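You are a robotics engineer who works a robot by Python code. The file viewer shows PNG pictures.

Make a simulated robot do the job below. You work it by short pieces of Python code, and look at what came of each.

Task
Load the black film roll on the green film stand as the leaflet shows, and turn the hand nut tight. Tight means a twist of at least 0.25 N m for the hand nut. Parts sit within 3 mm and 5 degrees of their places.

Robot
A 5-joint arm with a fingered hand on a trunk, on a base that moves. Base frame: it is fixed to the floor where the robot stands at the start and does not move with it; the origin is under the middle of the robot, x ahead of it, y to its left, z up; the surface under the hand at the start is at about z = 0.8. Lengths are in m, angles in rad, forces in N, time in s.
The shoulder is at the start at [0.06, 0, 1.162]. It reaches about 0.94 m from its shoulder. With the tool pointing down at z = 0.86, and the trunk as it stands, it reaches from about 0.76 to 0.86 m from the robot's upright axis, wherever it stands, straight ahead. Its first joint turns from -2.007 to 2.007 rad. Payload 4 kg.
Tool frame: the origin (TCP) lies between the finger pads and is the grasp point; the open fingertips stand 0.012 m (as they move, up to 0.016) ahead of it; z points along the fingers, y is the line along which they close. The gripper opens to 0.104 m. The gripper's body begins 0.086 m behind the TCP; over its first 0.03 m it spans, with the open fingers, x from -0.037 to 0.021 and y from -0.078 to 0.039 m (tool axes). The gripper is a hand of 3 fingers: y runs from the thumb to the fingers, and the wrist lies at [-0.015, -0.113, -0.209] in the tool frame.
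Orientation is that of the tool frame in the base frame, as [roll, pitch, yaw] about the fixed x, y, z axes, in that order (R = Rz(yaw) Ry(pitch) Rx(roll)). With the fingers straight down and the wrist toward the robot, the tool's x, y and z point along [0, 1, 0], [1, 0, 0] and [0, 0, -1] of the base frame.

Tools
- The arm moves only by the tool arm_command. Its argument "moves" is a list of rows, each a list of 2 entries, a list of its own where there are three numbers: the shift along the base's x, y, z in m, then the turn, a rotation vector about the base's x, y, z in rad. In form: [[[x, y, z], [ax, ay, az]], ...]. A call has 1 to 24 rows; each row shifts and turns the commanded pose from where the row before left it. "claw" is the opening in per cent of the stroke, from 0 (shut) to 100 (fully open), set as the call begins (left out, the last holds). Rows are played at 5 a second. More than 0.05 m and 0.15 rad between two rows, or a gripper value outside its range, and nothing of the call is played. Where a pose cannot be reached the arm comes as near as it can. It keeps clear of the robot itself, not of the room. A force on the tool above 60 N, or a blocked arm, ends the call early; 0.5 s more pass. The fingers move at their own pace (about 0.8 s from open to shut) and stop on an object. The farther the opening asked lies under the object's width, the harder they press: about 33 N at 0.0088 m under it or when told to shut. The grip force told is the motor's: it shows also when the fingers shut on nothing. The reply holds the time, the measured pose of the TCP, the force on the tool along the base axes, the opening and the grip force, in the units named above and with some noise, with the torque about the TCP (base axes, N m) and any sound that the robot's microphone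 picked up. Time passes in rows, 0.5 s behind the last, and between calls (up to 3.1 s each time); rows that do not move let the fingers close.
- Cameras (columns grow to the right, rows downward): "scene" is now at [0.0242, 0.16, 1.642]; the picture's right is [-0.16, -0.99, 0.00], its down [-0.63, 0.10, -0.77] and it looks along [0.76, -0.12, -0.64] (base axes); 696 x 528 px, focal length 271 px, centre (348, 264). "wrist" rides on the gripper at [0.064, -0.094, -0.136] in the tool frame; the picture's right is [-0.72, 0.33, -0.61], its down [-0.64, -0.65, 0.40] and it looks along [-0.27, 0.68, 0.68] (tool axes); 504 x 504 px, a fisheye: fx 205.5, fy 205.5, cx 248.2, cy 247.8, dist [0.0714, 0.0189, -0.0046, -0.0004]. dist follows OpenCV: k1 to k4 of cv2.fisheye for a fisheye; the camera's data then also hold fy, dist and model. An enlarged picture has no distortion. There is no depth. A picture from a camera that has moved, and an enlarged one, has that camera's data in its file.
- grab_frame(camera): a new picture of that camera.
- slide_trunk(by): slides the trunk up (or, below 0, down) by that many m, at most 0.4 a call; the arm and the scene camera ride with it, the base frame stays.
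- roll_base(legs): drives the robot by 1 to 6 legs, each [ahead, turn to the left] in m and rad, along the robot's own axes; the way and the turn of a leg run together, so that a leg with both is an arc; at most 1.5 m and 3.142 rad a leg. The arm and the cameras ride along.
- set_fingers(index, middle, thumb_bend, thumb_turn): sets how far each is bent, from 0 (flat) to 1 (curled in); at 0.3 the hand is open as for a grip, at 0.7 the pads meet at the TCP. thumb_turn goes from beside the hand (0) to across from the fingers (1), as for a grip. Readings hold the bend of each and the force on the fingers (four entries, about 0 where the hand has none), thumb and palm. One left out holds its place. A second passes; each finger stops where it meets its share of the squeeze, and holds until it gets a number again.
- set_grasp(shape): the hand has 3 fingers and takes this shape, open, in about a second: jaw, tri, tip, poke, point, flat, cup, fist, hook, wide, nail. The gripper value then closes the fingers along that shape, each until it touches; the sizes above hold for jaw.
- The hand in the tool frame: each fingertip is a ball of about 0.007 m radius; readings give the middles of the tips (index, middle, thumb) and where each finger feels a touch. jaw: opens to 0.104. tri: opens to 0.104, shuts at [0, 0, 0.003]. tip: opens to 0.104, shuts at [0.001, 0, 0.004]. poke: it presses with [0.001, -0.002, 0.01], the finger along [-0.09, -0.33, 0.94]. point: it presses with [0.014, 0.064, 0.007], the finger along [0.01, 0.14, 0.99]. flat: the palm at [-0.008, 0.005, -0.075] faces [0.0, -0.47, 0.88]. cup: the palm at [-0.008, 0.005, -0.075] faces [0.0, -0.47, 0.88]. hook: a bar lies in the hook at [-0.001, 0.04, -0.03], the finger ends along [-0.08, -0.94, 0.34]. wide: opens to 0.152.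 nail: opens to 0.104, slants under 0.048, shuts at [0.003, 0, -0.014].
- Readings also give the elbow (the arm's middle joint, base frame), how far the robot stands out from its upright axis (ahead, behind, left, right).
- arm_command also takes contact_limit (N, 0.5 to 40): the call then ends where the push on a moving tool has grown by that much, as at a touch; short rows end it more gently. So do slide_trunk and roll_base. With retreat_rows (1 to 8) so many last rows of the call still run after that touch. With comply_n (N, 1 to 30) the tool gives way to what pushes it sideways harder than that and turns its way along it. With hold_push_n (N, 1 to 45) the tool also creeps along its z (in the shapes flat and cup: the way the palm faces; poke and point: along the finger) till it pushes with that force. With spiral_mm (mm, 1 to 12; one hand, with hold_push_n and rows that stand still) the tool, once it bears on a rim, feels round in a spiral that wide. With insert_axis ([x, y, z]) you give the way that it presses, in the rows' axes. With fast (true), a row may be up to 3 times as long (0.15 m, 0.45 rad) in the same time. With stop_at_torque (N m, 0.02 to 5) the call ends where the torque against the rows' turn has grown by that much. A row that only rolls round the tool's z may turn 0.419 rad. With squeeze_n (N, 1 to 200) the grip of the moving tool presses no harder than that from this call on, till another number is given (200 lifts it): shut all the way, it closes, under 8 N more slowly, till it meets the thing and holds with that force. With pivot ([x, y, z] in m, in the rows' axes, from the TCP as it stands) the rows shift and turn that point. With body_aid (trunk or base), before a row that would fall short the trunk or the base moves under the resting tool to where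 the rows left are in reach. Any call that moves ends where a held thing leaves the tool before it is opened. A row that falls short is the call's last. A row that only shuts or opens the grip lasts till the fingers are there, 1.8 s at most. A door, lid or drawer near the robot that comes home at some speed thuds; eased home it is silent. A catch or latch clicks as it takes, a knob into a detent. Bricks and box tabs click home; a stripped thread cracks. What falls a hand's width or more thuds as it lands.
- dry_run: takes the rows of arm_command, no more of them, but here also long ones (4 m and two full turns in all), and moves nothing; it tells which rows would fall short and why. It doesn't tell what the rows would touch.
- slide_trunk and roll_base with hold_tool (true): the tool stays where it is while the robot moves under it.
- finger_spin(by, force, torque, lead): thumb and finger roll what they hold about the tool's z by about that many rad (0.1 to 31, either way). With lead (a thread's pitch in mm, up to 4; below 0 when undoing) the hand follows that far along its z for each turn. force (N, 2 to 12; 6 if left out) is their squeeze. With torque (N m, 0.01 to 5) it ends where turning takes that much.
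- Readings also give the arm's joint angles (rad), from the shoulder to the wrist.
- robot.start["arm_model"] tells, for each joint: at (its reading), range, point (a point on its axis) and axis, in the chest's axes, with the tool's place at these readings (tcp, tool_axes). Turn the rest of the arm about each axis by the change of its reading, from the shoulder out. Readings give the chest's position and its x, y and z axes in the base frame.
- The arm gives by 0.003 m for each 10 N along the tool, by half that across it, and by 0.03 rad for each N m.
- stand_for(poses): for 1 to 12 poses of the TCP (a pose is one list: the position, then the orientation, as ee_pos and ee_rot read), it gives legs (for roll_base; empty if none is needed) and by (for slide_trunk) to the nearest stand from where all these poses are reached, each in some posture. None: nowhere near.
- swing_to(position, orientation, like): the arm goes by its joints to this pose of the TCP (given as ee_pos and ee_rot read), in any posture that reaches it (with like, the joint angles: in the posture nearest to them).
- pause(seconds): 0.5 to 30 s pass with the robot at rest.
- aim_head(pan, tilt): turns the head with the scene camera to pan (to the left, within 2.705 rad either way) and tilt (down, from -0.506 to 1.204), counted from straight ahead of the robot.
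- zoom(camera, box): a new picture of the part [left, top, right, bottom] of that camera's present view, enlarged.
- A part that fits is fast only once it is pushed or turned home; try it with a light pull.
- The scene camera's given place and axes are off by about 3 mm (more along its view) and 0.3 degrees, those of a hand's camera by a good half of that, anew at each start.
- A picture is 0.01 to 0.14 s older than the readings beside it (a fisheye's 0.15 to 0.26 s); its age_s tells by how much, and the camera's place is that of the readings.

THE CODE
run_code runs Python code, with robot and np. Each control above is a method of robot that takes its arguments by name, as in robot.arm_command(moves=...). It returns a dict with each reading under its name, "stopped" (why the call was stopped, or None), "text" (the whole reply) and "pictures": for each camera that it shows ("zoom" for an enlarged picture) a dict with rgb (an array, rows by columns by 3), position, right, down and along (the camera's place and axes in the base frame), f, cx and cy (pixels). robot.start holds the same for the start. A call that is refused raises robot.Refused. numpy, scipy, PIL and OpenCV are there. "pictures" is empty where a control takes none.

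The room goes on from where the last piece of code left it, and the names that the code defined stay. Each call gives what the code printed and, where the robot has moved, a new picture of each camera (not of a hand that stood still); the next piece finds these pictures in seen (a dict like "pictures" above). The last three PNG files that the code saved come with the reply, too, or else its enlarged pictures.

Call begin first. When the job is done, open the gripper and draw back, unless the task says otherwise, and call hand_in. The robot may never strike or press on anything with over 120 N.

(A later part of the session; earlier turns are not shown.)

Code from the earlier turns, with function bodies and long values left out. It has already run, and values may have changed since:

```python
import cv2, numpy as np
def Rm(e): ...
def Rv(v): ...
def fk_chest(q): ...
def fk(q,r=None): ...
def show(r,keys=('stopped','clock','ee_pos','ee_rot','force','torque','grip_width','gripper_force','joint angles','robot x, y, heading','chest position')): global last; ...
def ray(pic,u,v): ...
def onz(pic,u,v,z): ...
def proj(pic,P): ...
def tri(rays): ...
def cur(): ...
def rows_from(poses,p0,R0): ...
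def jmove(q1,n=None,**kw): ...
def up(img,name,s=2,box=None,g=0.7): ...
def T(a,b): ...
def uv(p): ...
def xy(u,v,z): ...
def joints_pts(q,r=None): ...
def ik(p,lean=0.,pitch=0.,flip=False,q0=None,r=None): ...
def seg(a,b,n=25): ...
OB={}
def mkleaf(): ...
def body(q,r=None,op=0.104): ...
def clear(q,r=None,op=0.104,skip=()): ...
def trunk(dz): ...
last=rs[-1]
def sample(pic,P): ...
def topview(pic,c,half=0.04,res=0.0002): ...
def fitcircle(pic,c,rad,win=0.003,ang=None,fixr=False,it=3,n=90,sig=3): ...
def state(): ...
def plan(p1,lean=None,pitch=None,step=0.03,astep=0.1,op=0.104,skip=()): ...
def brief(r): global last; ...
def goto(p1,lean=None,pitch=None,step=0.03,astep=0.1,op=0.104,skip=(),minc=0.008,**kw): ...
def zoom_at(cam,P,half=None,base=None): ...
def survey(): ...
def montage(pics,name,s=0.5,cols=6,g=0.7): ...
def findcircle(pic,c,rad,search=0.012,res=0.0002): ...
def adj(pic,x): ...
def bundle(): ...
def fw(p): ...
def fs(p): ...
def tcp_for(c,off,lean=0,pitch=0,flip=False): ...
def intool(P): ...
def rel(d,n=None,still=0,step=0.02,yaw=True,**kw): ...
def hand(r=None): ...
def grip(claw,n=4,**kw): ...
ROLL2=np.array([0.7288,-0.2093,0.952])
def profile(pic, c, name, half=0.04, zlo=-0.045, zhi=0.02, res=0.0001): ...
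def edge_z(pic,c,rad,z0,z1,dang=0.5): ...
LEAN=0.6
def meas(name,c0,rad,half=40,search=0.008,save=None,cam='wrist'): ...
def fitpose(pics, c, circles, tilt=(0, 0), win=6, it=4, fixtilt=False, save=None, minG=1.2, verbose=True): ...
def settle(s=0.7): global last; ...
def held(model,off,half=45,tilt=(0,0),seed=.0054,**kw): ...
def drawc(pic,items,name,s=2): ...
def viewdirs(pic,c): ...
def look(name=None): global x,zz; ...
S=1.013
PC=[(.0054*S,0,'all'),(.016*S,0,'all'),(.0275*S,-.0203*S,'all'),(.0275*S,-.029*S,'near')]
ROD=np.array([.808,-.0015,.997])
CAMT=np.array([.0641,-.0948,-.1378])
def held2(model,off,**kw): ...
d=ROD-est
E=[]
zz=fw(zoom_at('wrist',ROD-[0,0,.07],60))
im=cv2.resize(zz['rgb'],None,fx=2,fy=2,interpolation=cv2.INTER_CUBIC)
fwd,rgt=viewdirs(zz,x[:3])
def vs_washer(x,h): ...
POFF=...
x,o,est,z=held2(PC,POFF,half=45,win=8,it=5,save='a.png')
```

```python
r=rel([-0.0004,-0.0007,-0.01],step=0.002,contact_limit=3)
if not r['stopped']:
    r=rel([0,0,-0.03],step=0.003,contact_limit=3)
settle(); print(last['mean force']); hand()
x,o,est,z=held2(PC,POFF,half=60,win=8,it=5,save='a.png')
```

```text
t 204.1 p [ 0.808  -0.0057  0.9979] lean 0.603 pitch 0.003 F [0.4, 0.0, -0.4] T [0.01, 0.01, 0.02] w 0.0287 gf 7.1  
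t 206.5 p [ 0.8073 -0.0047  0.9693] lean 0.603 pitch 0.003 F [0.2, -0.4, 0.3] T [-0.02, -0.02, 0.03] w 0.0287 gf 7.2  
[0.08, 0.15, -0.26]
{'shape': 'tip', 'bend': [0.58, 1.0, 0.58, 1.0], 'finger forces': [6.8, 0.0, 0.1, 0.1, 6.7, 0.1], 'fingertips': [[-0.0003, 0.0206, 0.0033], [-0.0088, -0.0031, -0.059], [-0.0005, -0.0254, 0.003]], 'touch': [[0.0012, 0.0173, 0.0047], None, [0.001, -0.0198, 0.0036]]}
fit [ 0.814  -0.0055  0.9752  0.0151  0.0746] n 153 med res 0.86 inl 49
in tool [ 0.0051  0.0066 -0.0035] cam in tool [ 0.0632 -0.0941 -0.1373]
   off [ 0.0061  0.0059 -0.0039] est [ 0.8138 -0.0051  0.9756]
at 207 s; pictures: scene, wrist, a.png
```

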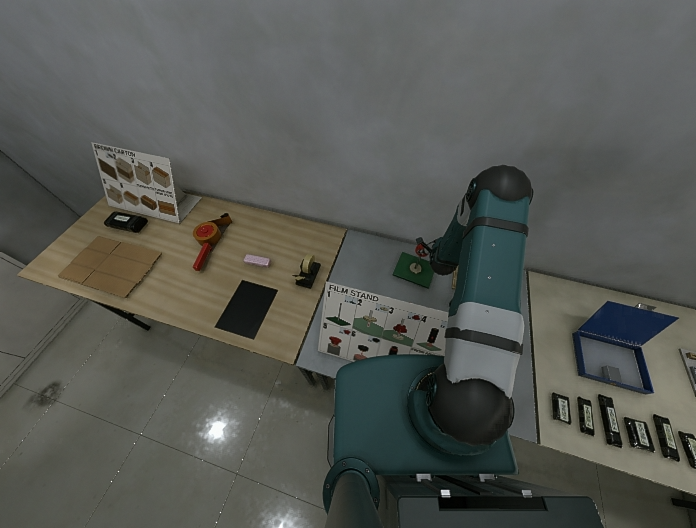

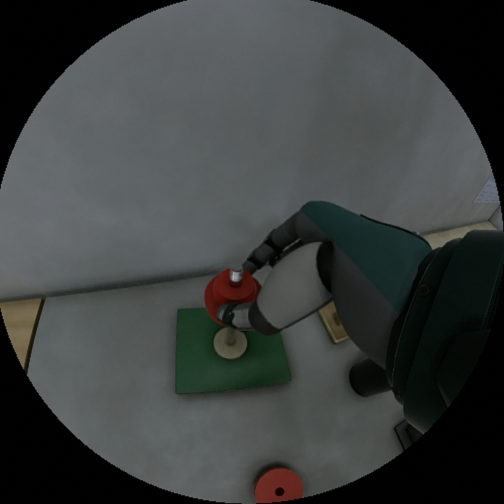

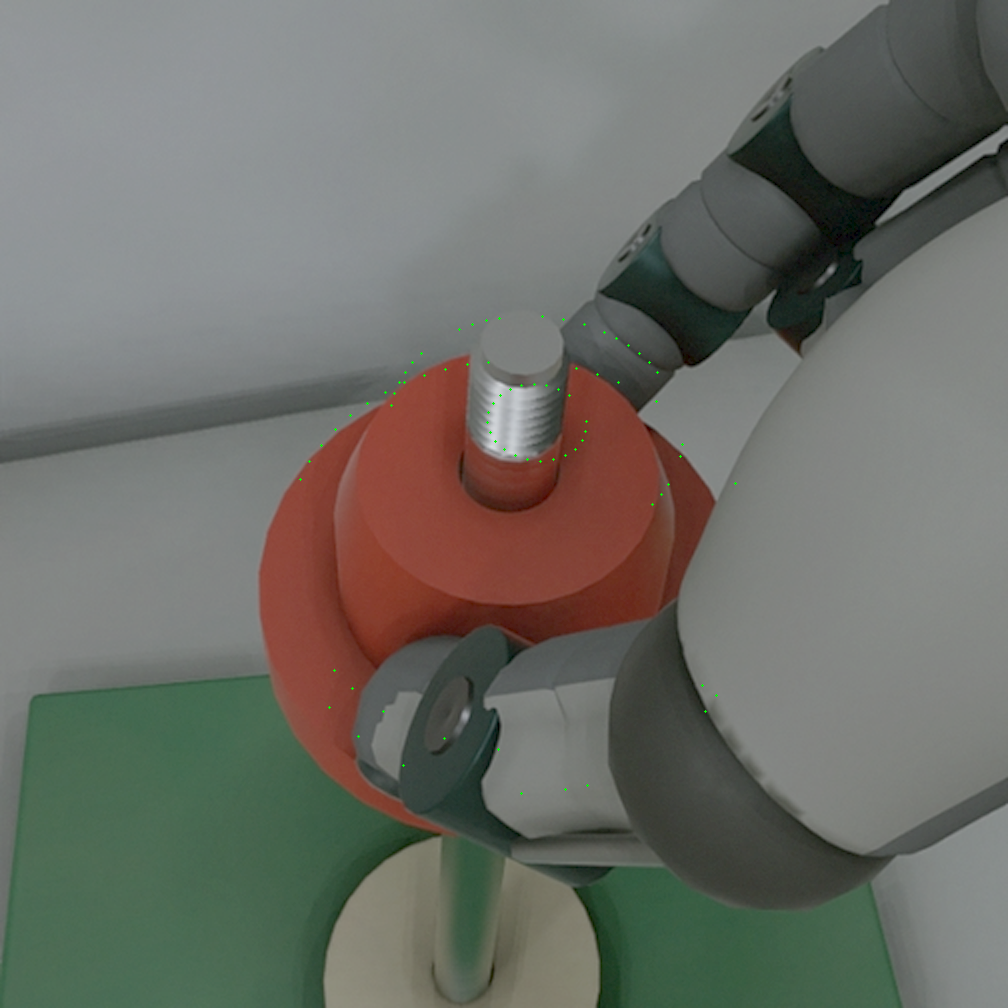

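```python
for i in range(3):
    r=rel([0,0,-0.038],step=0.004,contact_limit=3); settle(); print(last['mean force'],last['finger forces'])
    if r['stopped']: break
print(clear(np.array(last['joint angles']),op=.04))
```

```text
t 209.6 p [ 0.8075 -0.0049  0.9297] lean 0.603 pitch 0.003 F [0.8, -0.7, -0.4] T [-0.01, 0.01, 0.03] w 0.0287 gf 6.9  
[0.19, -0.2, -0.4] [6.9, 0.0, 0.0, 0.0, 6.7, 0.0]
t 212.7 p [ 0.8073 -0.0048  0.8922] lean 0.603 pitch 0.003 F [0.2, -1.0, 0.3] T [0.01, 0.01, -0.01] w 0.0286 gf 6.9  
[-0.06, -0.45, -0.3] [6.6, 0.0, 0.0, 0.0, 6.9, 0.0]
t 215.8 p [ 0.8071 -0.005   0.8543] lean 0.603 pitch 0.003 F [0.1, -0.8, -1.0] T [0.03, -0.02, -0.03] w 0.029 gf 6.9  
[-0.42, -0.64, -0.18] [6.9, 0.0, 0.0, 0.0, 7.0, 0.0]
{'leaf': (0.065, 'fore'), 'rod': (0.007, 'fing'), 'roll': (0.085, 'wrist'), 'wall': (0.104, 'fing')}
at 216 s; pictures: scene, wrist
```

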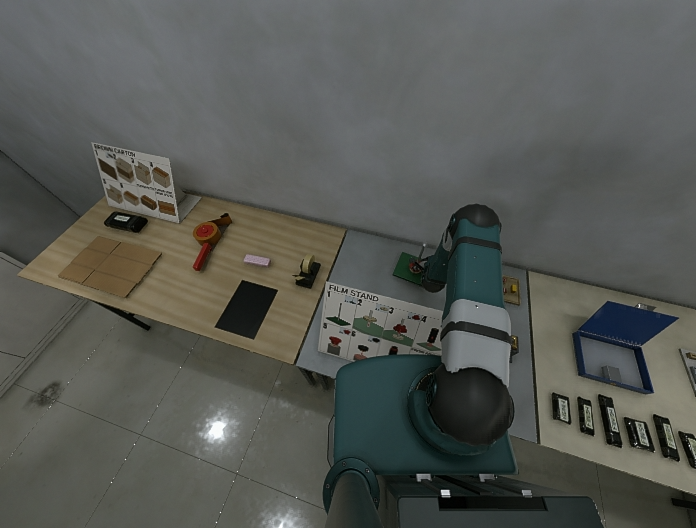

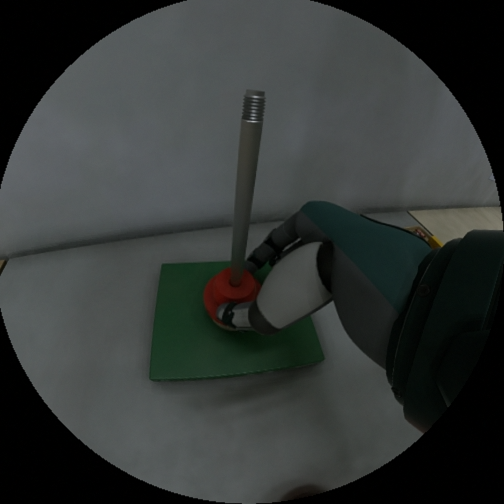

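```python
r=rel([0,0,-0.014],step=0.001,contact_limit=2.5); settle(); print(last['mean force']); hand()
if r['stopped']:
    grip(55,n=3); settle()
    z=fw(zoom_at('wrist',[.808,-.0015,.845],50)); x=fitpose(z,[.808,-.0015,.852],PC,win=14,it=6,save='a.png')
    z=zoom_at('wrist',[.808,-.0015,.99],20); up(z['rgb'],'b.png',1.5)
```

```text
t 219.7 p [ 0.8072 -0.0049  0.8436] lean 0.603 pitch 0.003 F [-0.4, -0.8, 0.5] T [0.01, 0.01, 0.01] w 0.0292 gf 7.0 STOP:stopped in row 14: the force on the tool changed by as much as was asked; the commanded pose now lies on the row's line, as far along as the tool got 
[-0.23, -0.26, 0.79]
{'shape': 'tip', 'bend': [0.58, 1.0, 0.58, 1.0], 'finger forces': [6.9, 0.1, 0.0, 0.0, 7.7, 0.0], 'fingertips': [[-0.0001, 0.0216, 0.0042], [-0.0088, -0.0031, -0.059], [-0.0003, -0.0236, 0.003]], 'touch': [[0.001, 0.017, 0.0057], None, [0.0012, -0.0203, 0.0054]]}
t 221.9 p [ 0.8074 -0.005   0.8434] lean 0.603 pitch 0.003 F [0.1, 0.1, 0.0] T [-0.01, 0.01, -0.03] w 0.0585 gf 0.1  
{'shape': 'tip', 'bend': [0.47, 0.93, 0.47, 1.0], 'finger forces': [0.1, 0.0, 0.0, 0.0, 0.0, 0.0], 'fingertips': [[0.0, 0.0355, 0.0044], [-0.009, -0.0027, -0.0469], [-0.0003, -0.0375, 0.0028]]}
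fit [ 0.808  -0.0014  0.8514 -0.0005 -0.0037] n 232 med res 0.20 inl 196
at 223 s; pictures: scene, wrist, a.png, b.png
```

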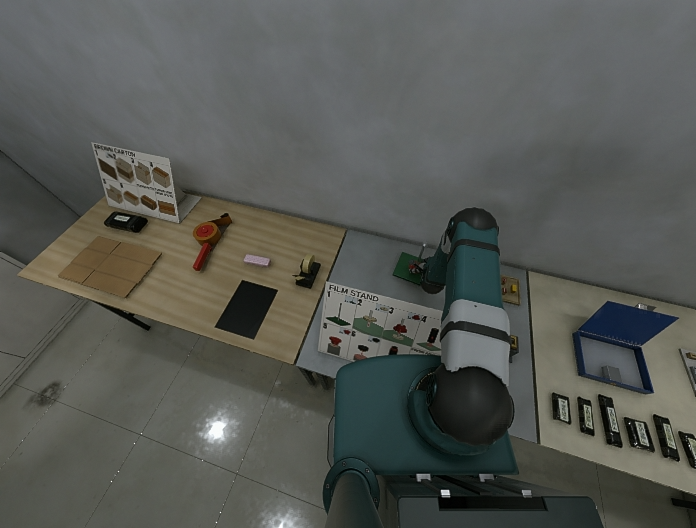

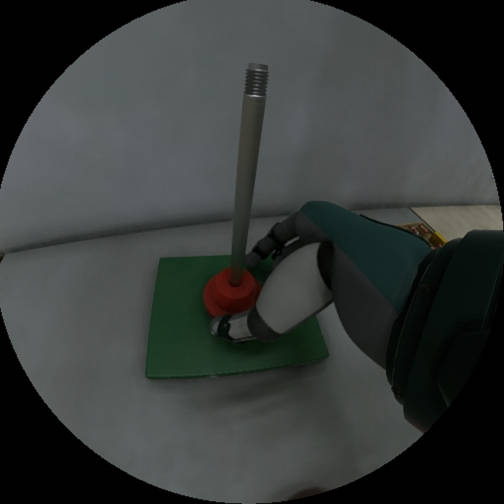

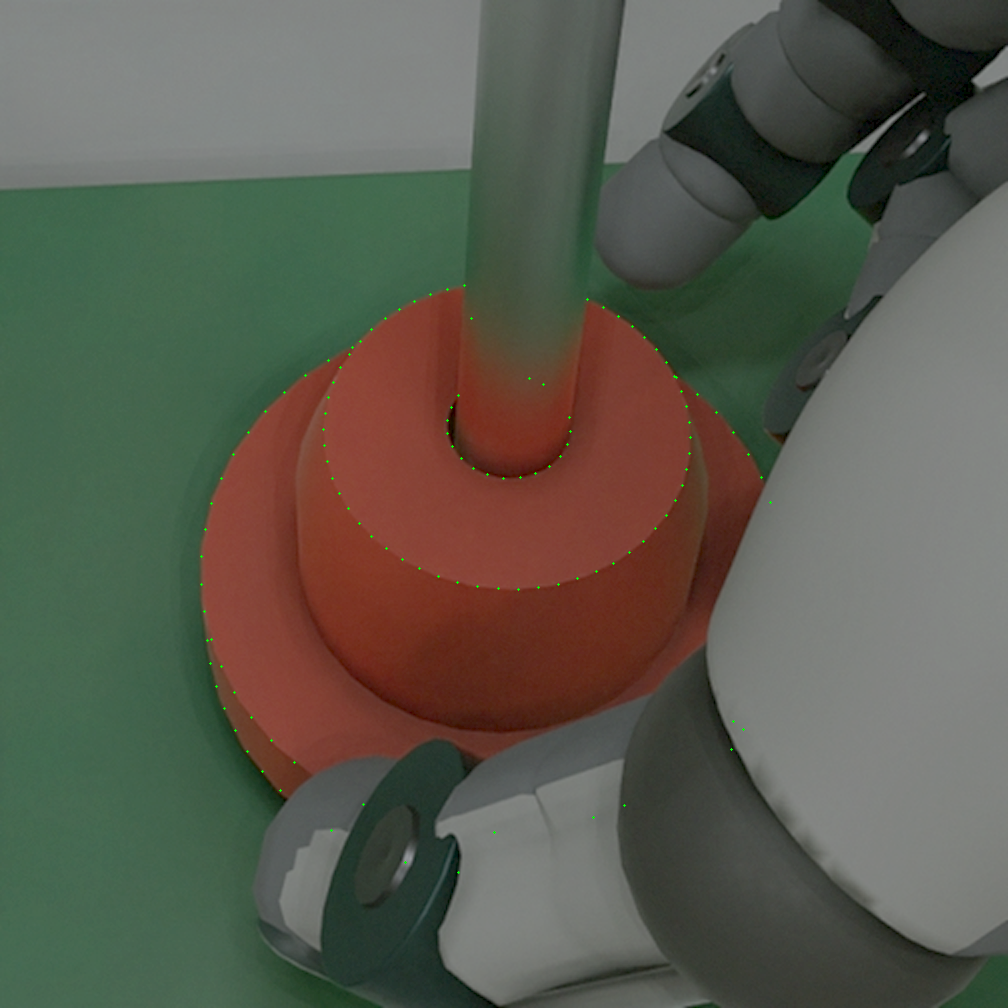

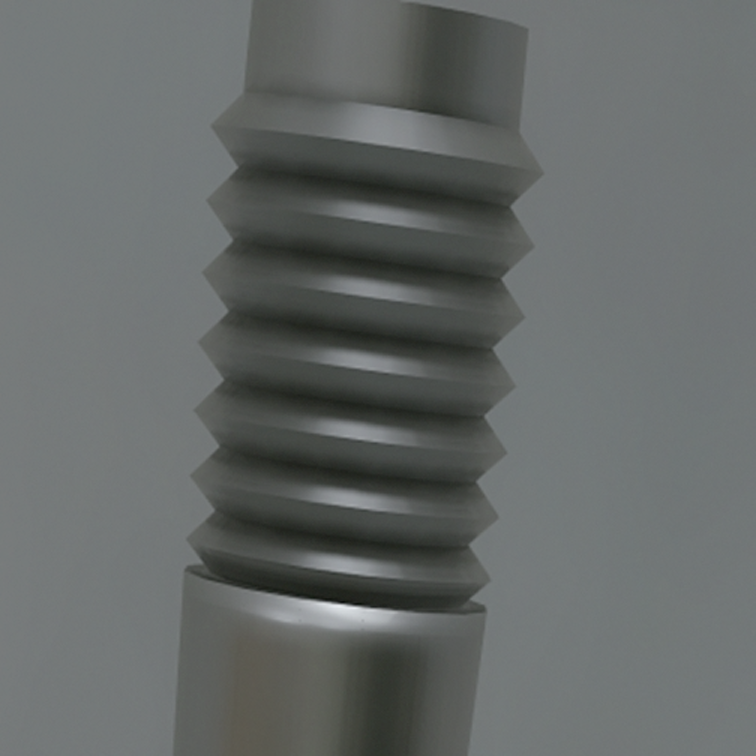

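```python
zt=fw(z)
for u,v in [(252,0),(211,126),(207,200),(202,272),(198,343),(194,410),(190,476),(187,540),(185,568)]:
    o,d=ray(zt,u/1.5,v/1.5); f_,r_=viewdirs(zt,ROD); t=((ROD-o)@f_)/(d@f_); print((o+t*d)[2].round(4),end=' ')
print()
rel([0,0,0.04],step=0.01,contact_limit=4)
rel([0,0,0.15],step=0.025)
goto([.76,-.15,1.07],0,0,op=.06)
r=robot.set_grasp(shape='jaw'); brief(r)
grip(85,n=2)
goto(tcp_for(ROLL2+[0,0,.03],[-.0025,-.001,0]),0,0,minc=0); settle()
z=fw(zoom_at('wrist',ROLL2,60)); c,rr,e=findcircle(z,ROLL2,.019,search=0.008); print(c,rr,intool(c))
```

```text
0.9991 0.9965 0.995 0.9935 0.9919 0.9904 0.9888 0.9873 0.9866 
t 224.7 p [ 0.8075 -0.0074  0.8819] lean 0.601 pitch 0.003 F [0.2, -0.6, -0.1] T [-0.05, 0.01, 0.0] w 0.0585 gf 0.1  
t 226.3 p [ 0.8083 -0.0055  1.0323] lean 0.604 pitch 0.002 F [0.0, -0.6, 0.2] T [-0.02, 0.01, 0.03] w 0.0585 gf 0.0  
t 229.0 p [ 0.7584 -0.1494  1.0705] lean 0.003 pitch 0.009 F [-0.2, 0.2, 0.2] T [0.02, 0.0, -0.01] w 0.0585 gf 0.1  
t 229.9 p [ 0.7584 -0.1496  1.0702] lean 0.003 pitch 0.009 F [0.5, -0.8, -0.6] T [0.02, 0.02, -0.02] w 0.1018 gf 0.1  
t 230.8 p [ 0.7584 -0.1496  1.0703] lean 0.003 pitch 0.009 F [-0.5, -1.0, 0.6] T [0.01, -0.02, 0.0] w 0.0874 gf 0.1  
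{'shape': 'jaw', 'bend': [0.36, 0.36, 0.37, 0.98], 'finger forces': [0.0, 0.1, 0.0, 0.0, 0.0, 0.0], 'fingertips': [[0.006, 0.0509, 0.0042], [-0.0105, 0.051, 0.004], [0.0, -0.0527, 0.003]]}
t 232.2 p [ 0.7286 -0.2065  0.9814] lean 0.000 pitch 0.001 F [0.1, -0.1, -0.6] T [0.01, 0.0, 0.02] w 0.0871 gf 0.0  
[ 0.73  -0.211  0.952] 0.019123112405420972 [-0.0039  0.0017  0.0295]
at 233 s; pictures: scene, wrist, 405_zoom.png
```

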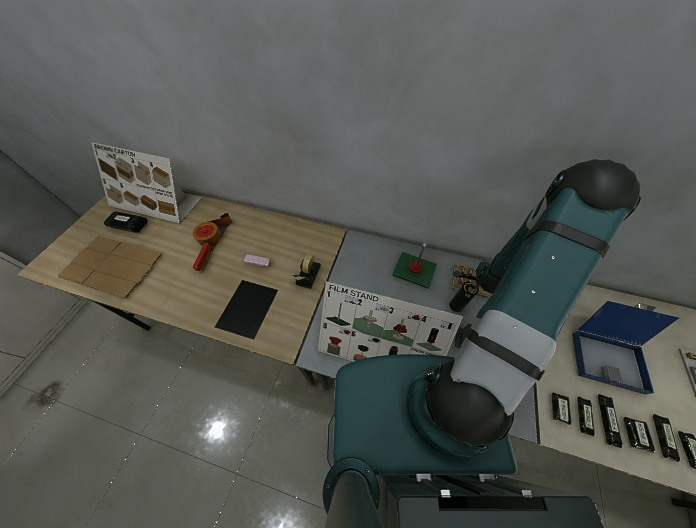

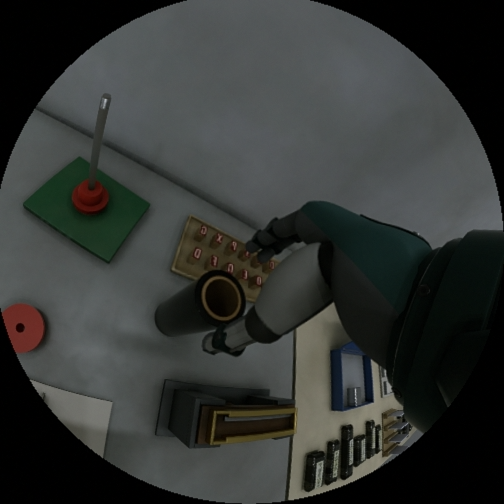

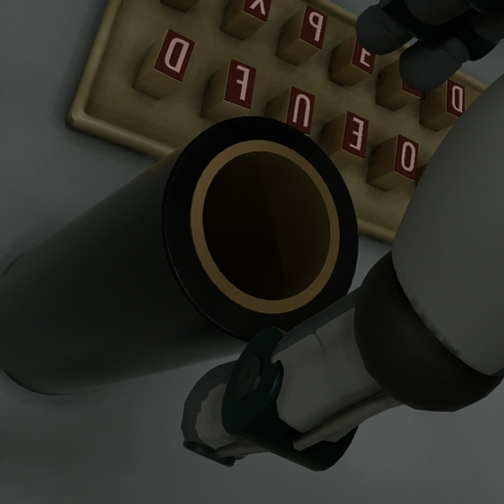

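```python
rel([0.001,-0.0015,-0.015],n=2)
rel([0,0,-0.034],contact_limit=5); grip(60,n=2)
grip(0,n=4,squeeze_n=12); settle()
RC=[(.019,0,'all'),(.0222,0,'all'),(.029,-.150,'near')]
p,R=cur(); z=fw(zoom_at('wrist',[p[0],p[1],.89],75)); c,rr,e=findcircle(z,[p[0],p[1],.951],.019,search=0.008); print(c,rr,intool(c)); print(fitcircle(z,c,.022,win=.0015))
print(edge_z(z,c,.029,-.16,-.14))
x=fitpose(z,c,RC,win=5,save='a.png'); print(intool(x[:3]))
```

```text
t 233.7 p [ 0.732  -0.2083  0.9679] lean -0.002 pitch 0.001 F [0.9, 0.8, 0.1] T [-0.02, -0.02, 0.0] w 0.0871 gf 0.1  
t 235.6 p [ 0.7305 -0.2079  0.9326] lean -0.002 pitch 0.001 F [0.3, 0.5, -0.4] T [-0.03, -0.01, -0.02] w 0.0871 gf 0.1  
t 236.7 p [ 0.7305 -0.2079  0.9327] lean -0.002 pitch 0.001 F [0.4, 0.2, 0.0] T [-0.01, -0.03, -0.02] w 0.0627 gf 0.0  
{'shape': 'jaw', 'bend': [0.46, 0.46, 0.47, 0.99], 'finger forces': [0.1, 0.1, 0.1, 0.0, 0.0, 0.1], 'fingertips': [[0.0062, 0.0386, 0.0034], [-0.011, 0.039, 0.0039], [-0.0005, -0.0393, 0.003]]}
t 238.4 p [ 0.7306 -0.208   0.9324] lean -0.002 pitch 0.001 F [-0.1, 0.1, -0.6] T [-0.03, -0.01, 0.0] w 0.0492 gf 12.1  
{'shape': 'jaw', 'bend': [0.52, 0.52, 0.51, 1.0], 'finger forces': [6.7, 4.4, 0.0, 0.1, 11.4, 0.0], 'fingertips': [[0.0062, 0.0295, 0.0045], [-0.0111, 0.0304, 0.004], [-0.0002, -0.0356, 0.003]], 'touch': [[0.0048, 0.0256, 0.004], [-0.0102, 0.0246, 0.0046], [-0.0001, -0.0301, 0.0031]]}
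[ 0.7301 -0.2117  0.951 ] 0.01936046211436341 [-0.0038 -0.0002 -0.0186]
(array([ 0.7301, -0.2117,  0.951 ]), np.float64(0.02248812245112068), 7.385759518695537e-05)
[(np.float64(-0.1535), np.float64(3.3))]
fit [ 0.7286 -0.2104  0.953  -0.0019  0.0003] n 218 med res 0.10 inl 210
[-0.0027 -0.0018 -0.0206]
at 239 s; pictures: scene, wrist, a.png
```

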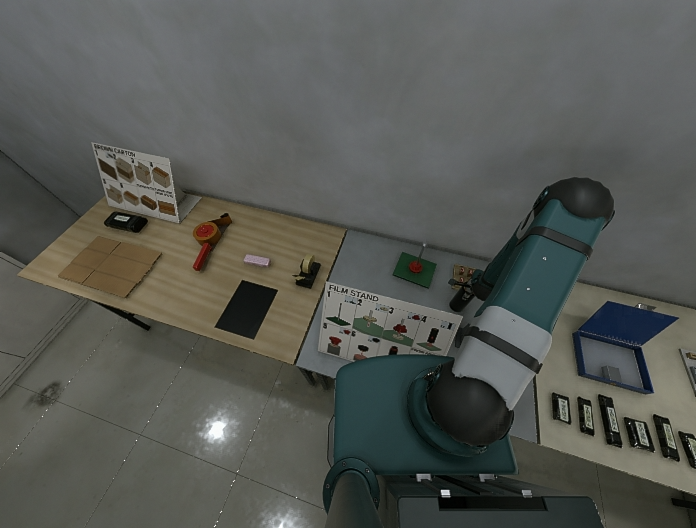

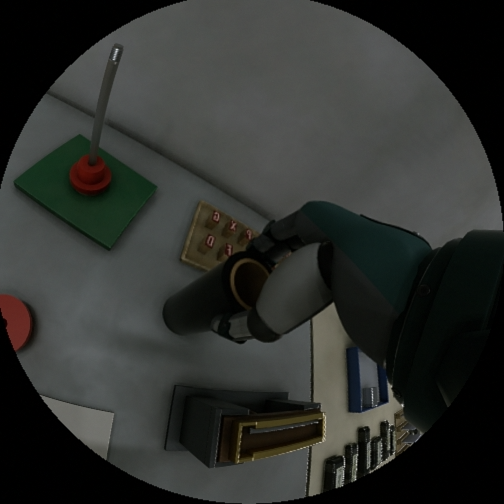

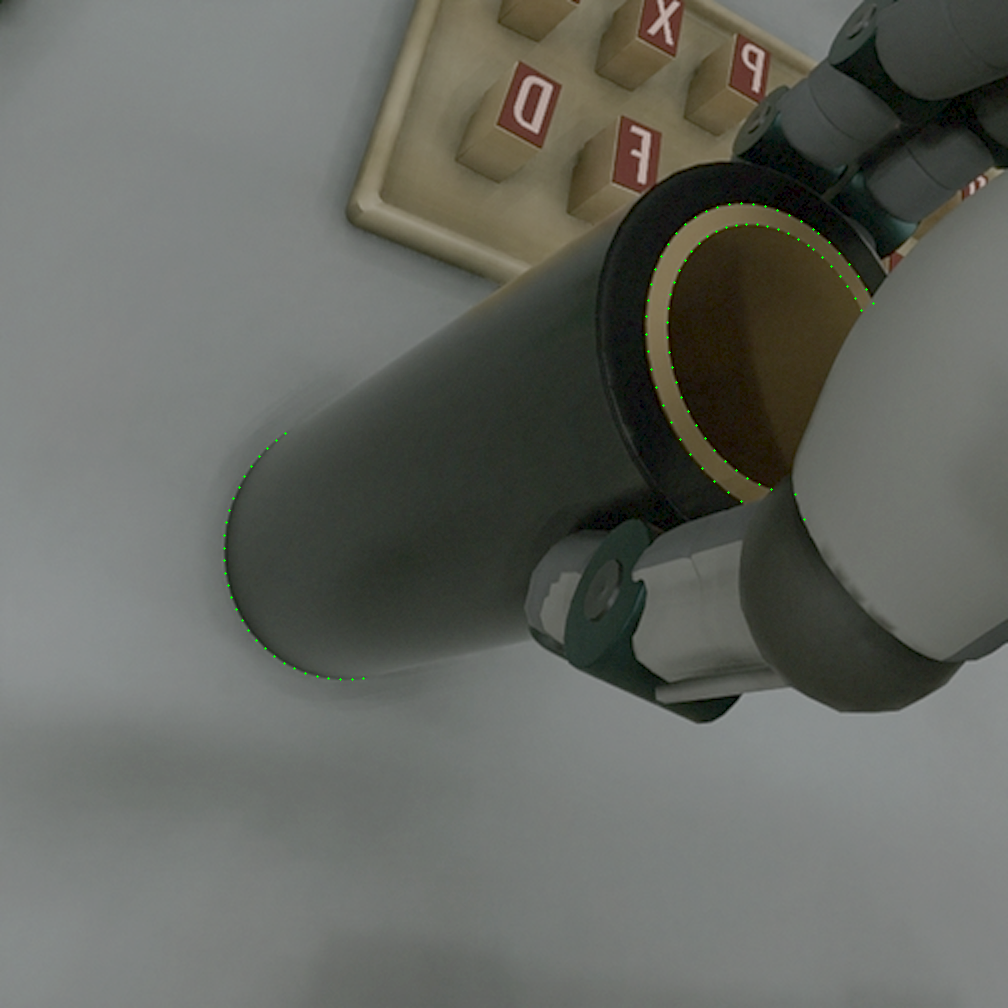

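```python
ROFF=intool(x[:3]); OB.pop('roll',None)
def rollpose(save=None,tilt=(0,0)):
    p,R=cur(); z=fw(zoom_at('wrist',p+R@ROFF-[0,0,.06],75)); c,rr,e=findcircle(z,p+R@ROFF,.019,search=0.004)
    x=fitpose(z,c,RC,win=8,it=5,save=save,tilt=tilt); b=x[:3]+Rv([x[3],x[4],0])@np.array([0,0,-.15]); print('  off',intool(x[:3]),'bottom',b,'vs rod',b-ROD); return x,b,z
rel([0,0,0.03],step=0.01); rel([0,0,0.195],step=0.025)
goto(tcp_for(np.r_[ROD[:2],1.175],ROFF),0,0,op=.06,step=.025); settle(); hand()
x,b,z=rollpose('a.png')
```

```text
t 240.2 p [ 0.7317 -0.2092  0.964 ] lean -0.002 pitch 0.001 F [0.2, 0.1, -2.6] T [0.0, 0.01, 0.02] w 0.0491 gf 11.6  
t 242.3 p [ 0.7302 -0.209   1.1578] lean -0.002 pitch -0.001 F [-0.9, 1.0, -1.8] T [-0.02, 0.02, -0.04] w 0.0492 gf 11.9  
t 244.6 p [0.8105 0.0012 1.1547] lean 0.002 pitch 0.001 F [0.3, -0.5, -1.6] T [0.01, 0.0, 0.04] w 0.0486 gf 12.2  
{'shape': 'jaw', 'bend': [0.52, 0.53, 0.51, 1.0], 'finger forces': [8.1, 4.8, 0.1, 0.0, 11.7, 0.0], 'fingertips': [[0.0044, 0.0303, 0.0034], [-0.0106, 0.0303, 0.0038], [-0.0004, -0.0346, 0.0026]], 'touch': [[0.0029, 0.026, 0.0036], [-0.0103, 0.0246, 0.004], [-0.0017, -0.0304, 0.0027]]}
fit [ 0.8094 -0.0024  1.1731 -0.017  -0.0076] n 218 med res 0.11 inl 203
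  off [-0.0033 -0.0005 -0.0177] bottom [ 0.8106 -0.0049  1.0231] vs rod [ 0.0026 -0.0034  0.0261]
at 245 s; pictures: scene, wrist, a.png
```

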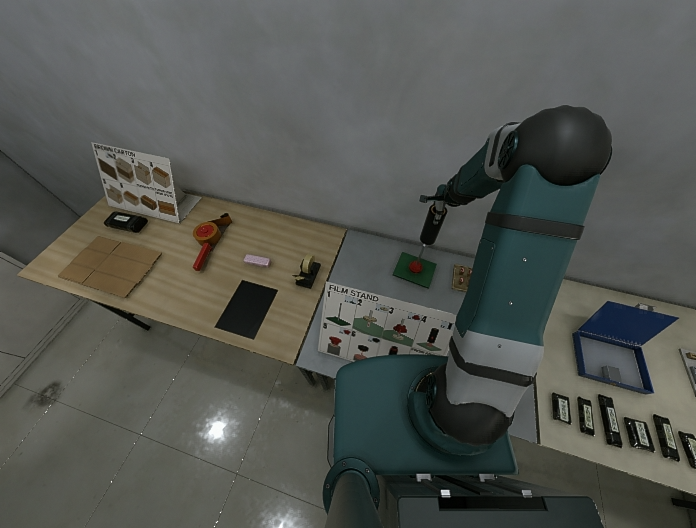

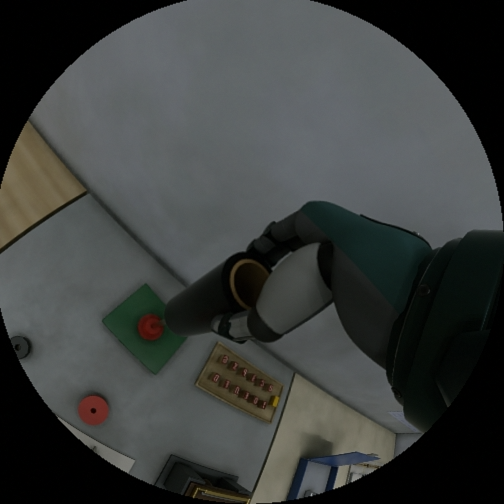

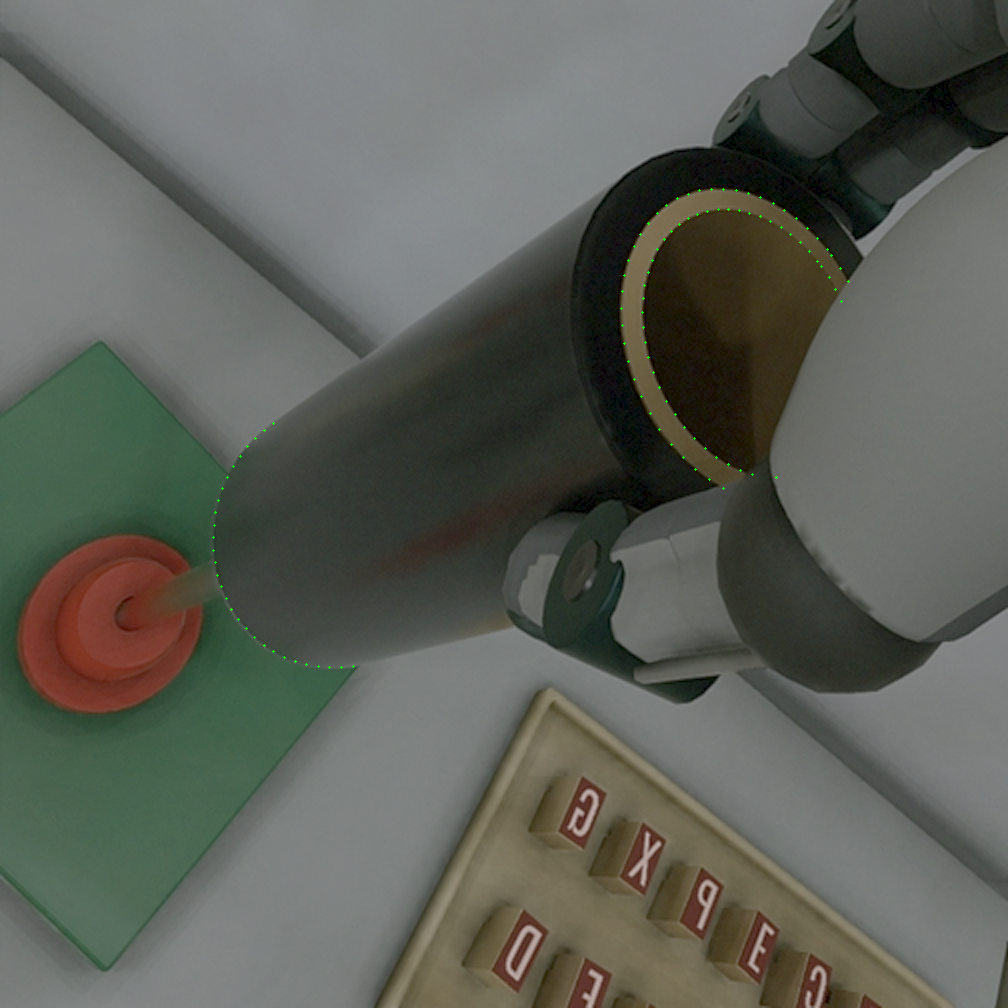

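```python
rel([-0.002,0.003,-0.01],n=2)
r=rel([0,0,-0.15],step=0.01,contact_limit=4); settle()
x,b,z=rollpose('a.png')
z=fw(zoom_at('wrist',[.808,-.0015,.85],28)); xp=fitpose(z,[.808,-.0015,.8515],[(.0275*S,-.0203*S,'near'),(.0275*S,-.029*S,'near'),(.0186,-.0203*S,'near')],fixtilt=True,win=8,save='b.png')
```

```text
t 246.3 p [0.8091 0.0047 1.1461] lean -0.001 pitch 0.002 F [-0.1, -0.3, -1.2] T [-0.02, -0.02, -0.06] w 0.0485 gf 12.0  
t 252.9 p [0.8086 0.0055 0.9948] lean -0.001 pitch -0.000 F [0.6, -0.2, -1.7] T [-0.01, -0.01, -0.01] w 0.0485 gf 11.8  
fit [ 0.808   0.0012  1.0156 -0.006  -0.0052] n 220 med res 0.10 inl 206
  off [-0.004  -0.0021 -0.0208] bottom [0.8088 0.0003 0.8656] vs rod [ 0.0008  0.0018 -0.1314]
fit [ 0.8079 -0.0012  0.8536  0.      0.    ] n 138 med res 0.70 inl 53
at 254 s; pictures: scene, wrist, a.png, b.png
```

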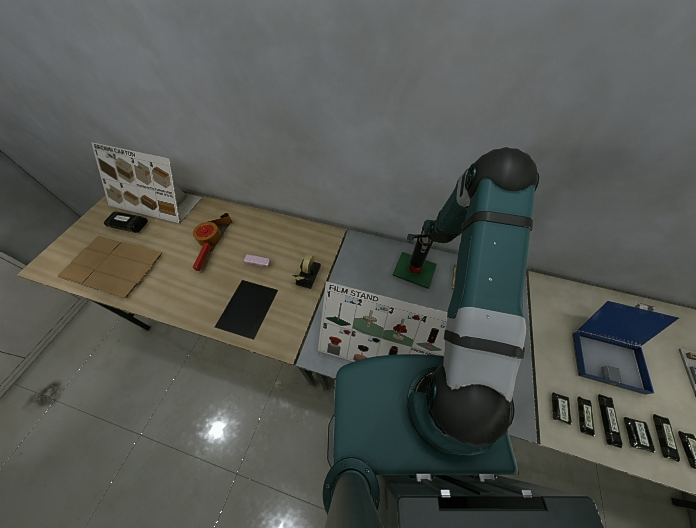

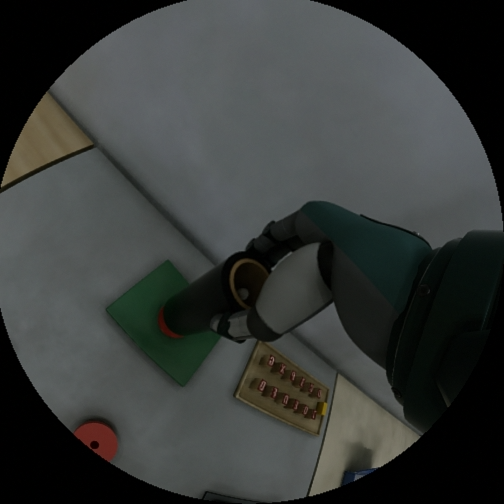

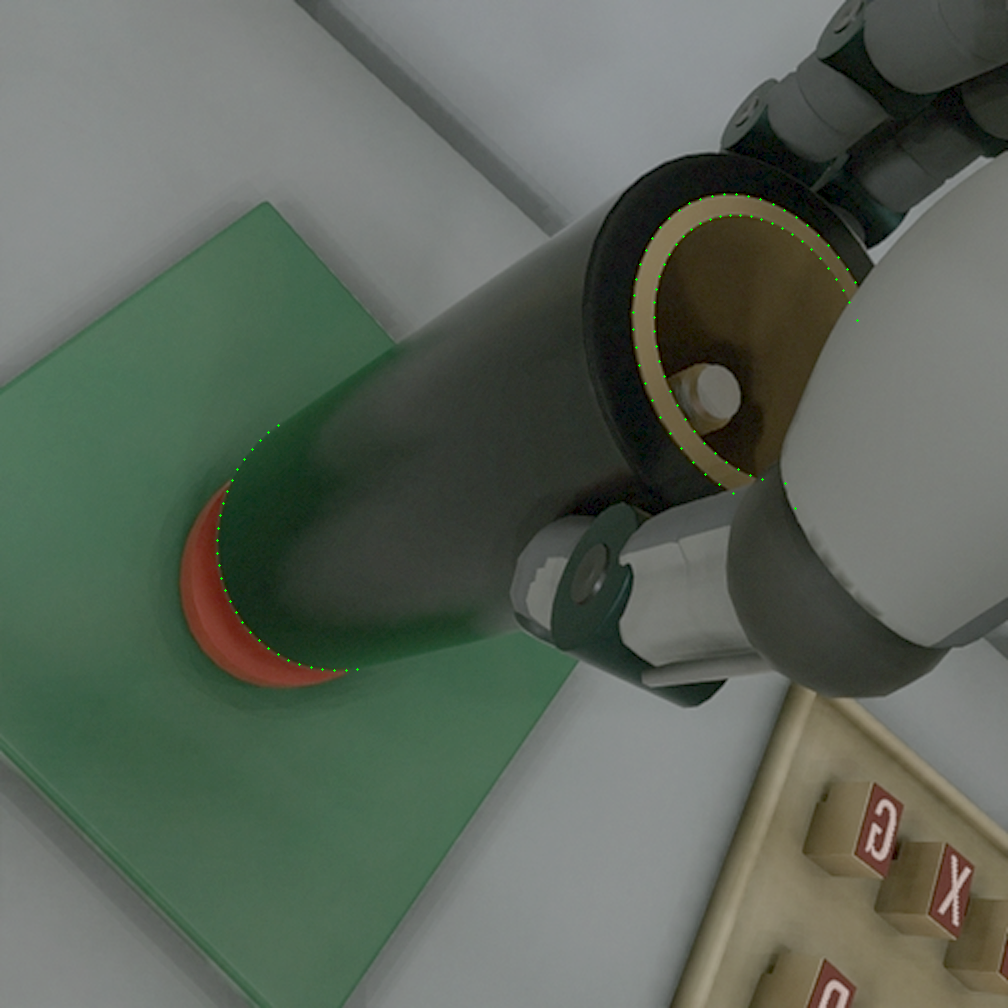

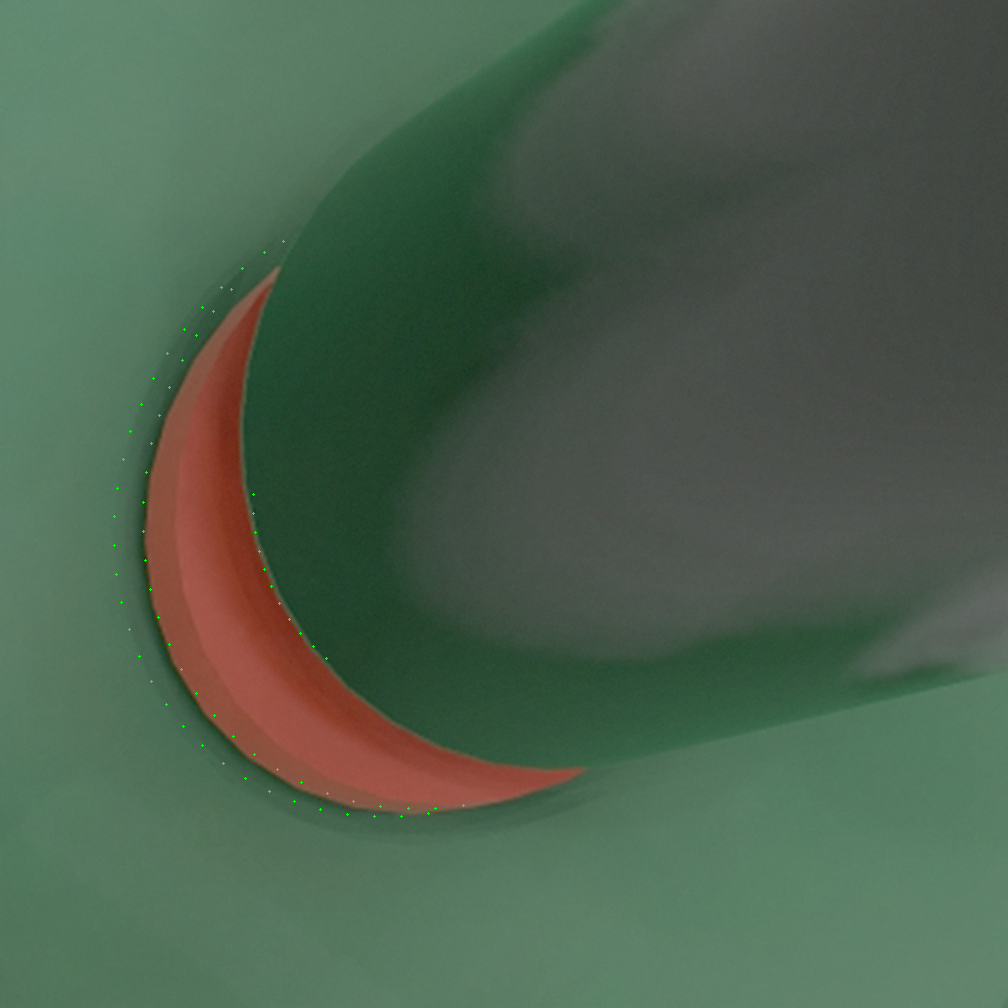

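```python
d=z['position']-ROD; a0=np.arctan2(d[1],d[0])
c,rr,e=fitcircle(z,[.8085,-.002,.8225],.0275*S,win=.002,ang=a0+np.linspace(-1.2,1.2,50),fixr=True); print(c,e)
z2=fw(zoom_at('wrist',ROD,16)); cr,rr,e=findcircle(z2,ROD,.004,search=.004); print('rod',cr,rr,e)
dd=c-b; print('move',dd,'top off',x[:3]-cr)
```

```text
[ 0.8103 -0.0032  0.8225] 4.011589786492159e-05
rod [ 0.8109 -0.0038  0.997 ] 0.004064361626346595 2.0363990201181705e-05
move [ 0.0015 -0.0035 -0.0431] top off [-0.0029  0.0049  0.0186]
at 254 s; pictures: 431_zoom.png
```

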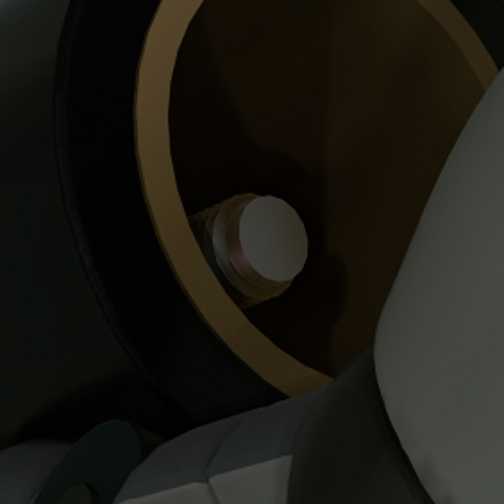

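```python
rel([0.001,-0.003,-0.008],n=3); settle()
x,b,z=rollpose()
z=fw(zoom_at('wrist',[.808,-.0015,.85],28)); c,rr,e=fitcircle(z,[.8085,-.002,.8235],.0275*S,win=.002,ang=a0+np.linspace(-1.1,1.1,50),fixr=True); print(c,e,c-b)
r=rel([0,0,-0.032],step=0.002,contact_limit=4); settle(); print(last['mean force']); hand()
x,b,z=rollpose('a.png')
```

```text
t 254.9 p [0.8097 0.0033 0.9868] lean -0.002 pitch -0.000 F [-0.3, -0.4, -1.4] T [0.0, -0.01, -0.02] w 0.0485 gf 11.2  
fit [ 0.8058 -0.0005  1.0078 -0.0065 -0.0017] n 218 med res 0.10 inl 203
  off [-0.0033 -0.0044 -0.0197] bottom [ 0.8061 -0.0015  0.8578] vs rod [-0.0019 -0.     -0.1392]
[ 0.8073 -0.0025  0.8235] 5.938224658060681e-05 [ 0.0013 -0.0009 -0.0343]
t 259.0 p [0.8085 0.002  0.9636] lean -0.002 pitch -0.000 F [0.0, -0.6, -0.4] T [-0.01, 0.01, 0.03] w 0.0485 gf 11.5 STOP:stopped in row 15: the force on the tool changed by as much as was asked; the commanded pose now lies on the row's line, as far along as the tool got 
[-0.15, -0.39, 0.0]
{'shape': 'jaw', 'bend': [0.52, 0.52, 0.51, 1.0], 'finger forces': [7.6, 4.3, 0.0, 0.0, 12.0, 0.0], 'fingertips': [[0.006, 0.0305, 0.004], [-0.0106, 0.0303, 0.0038], [0.0004, -0.0357, 0.0035]], 'touch': [[0.0041, 0.0263, 0.0041], [-0.0102, 0.0258, 0.0045], [-0.0008, -0.0296, 0.0024]]}
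fit [ 0.8067 -0.0013  0.9832 -0.0081 -0.0026] n 210 med res 0.11 inl 191
  off [-0.0027 -0.0027 -0.0196] bottom [ 0.8071 -0.0025  0.8332] vs rod [-0.0009 -0.001  -0.1638]
at 260 s; pictures: scene, wrist, a.png
```

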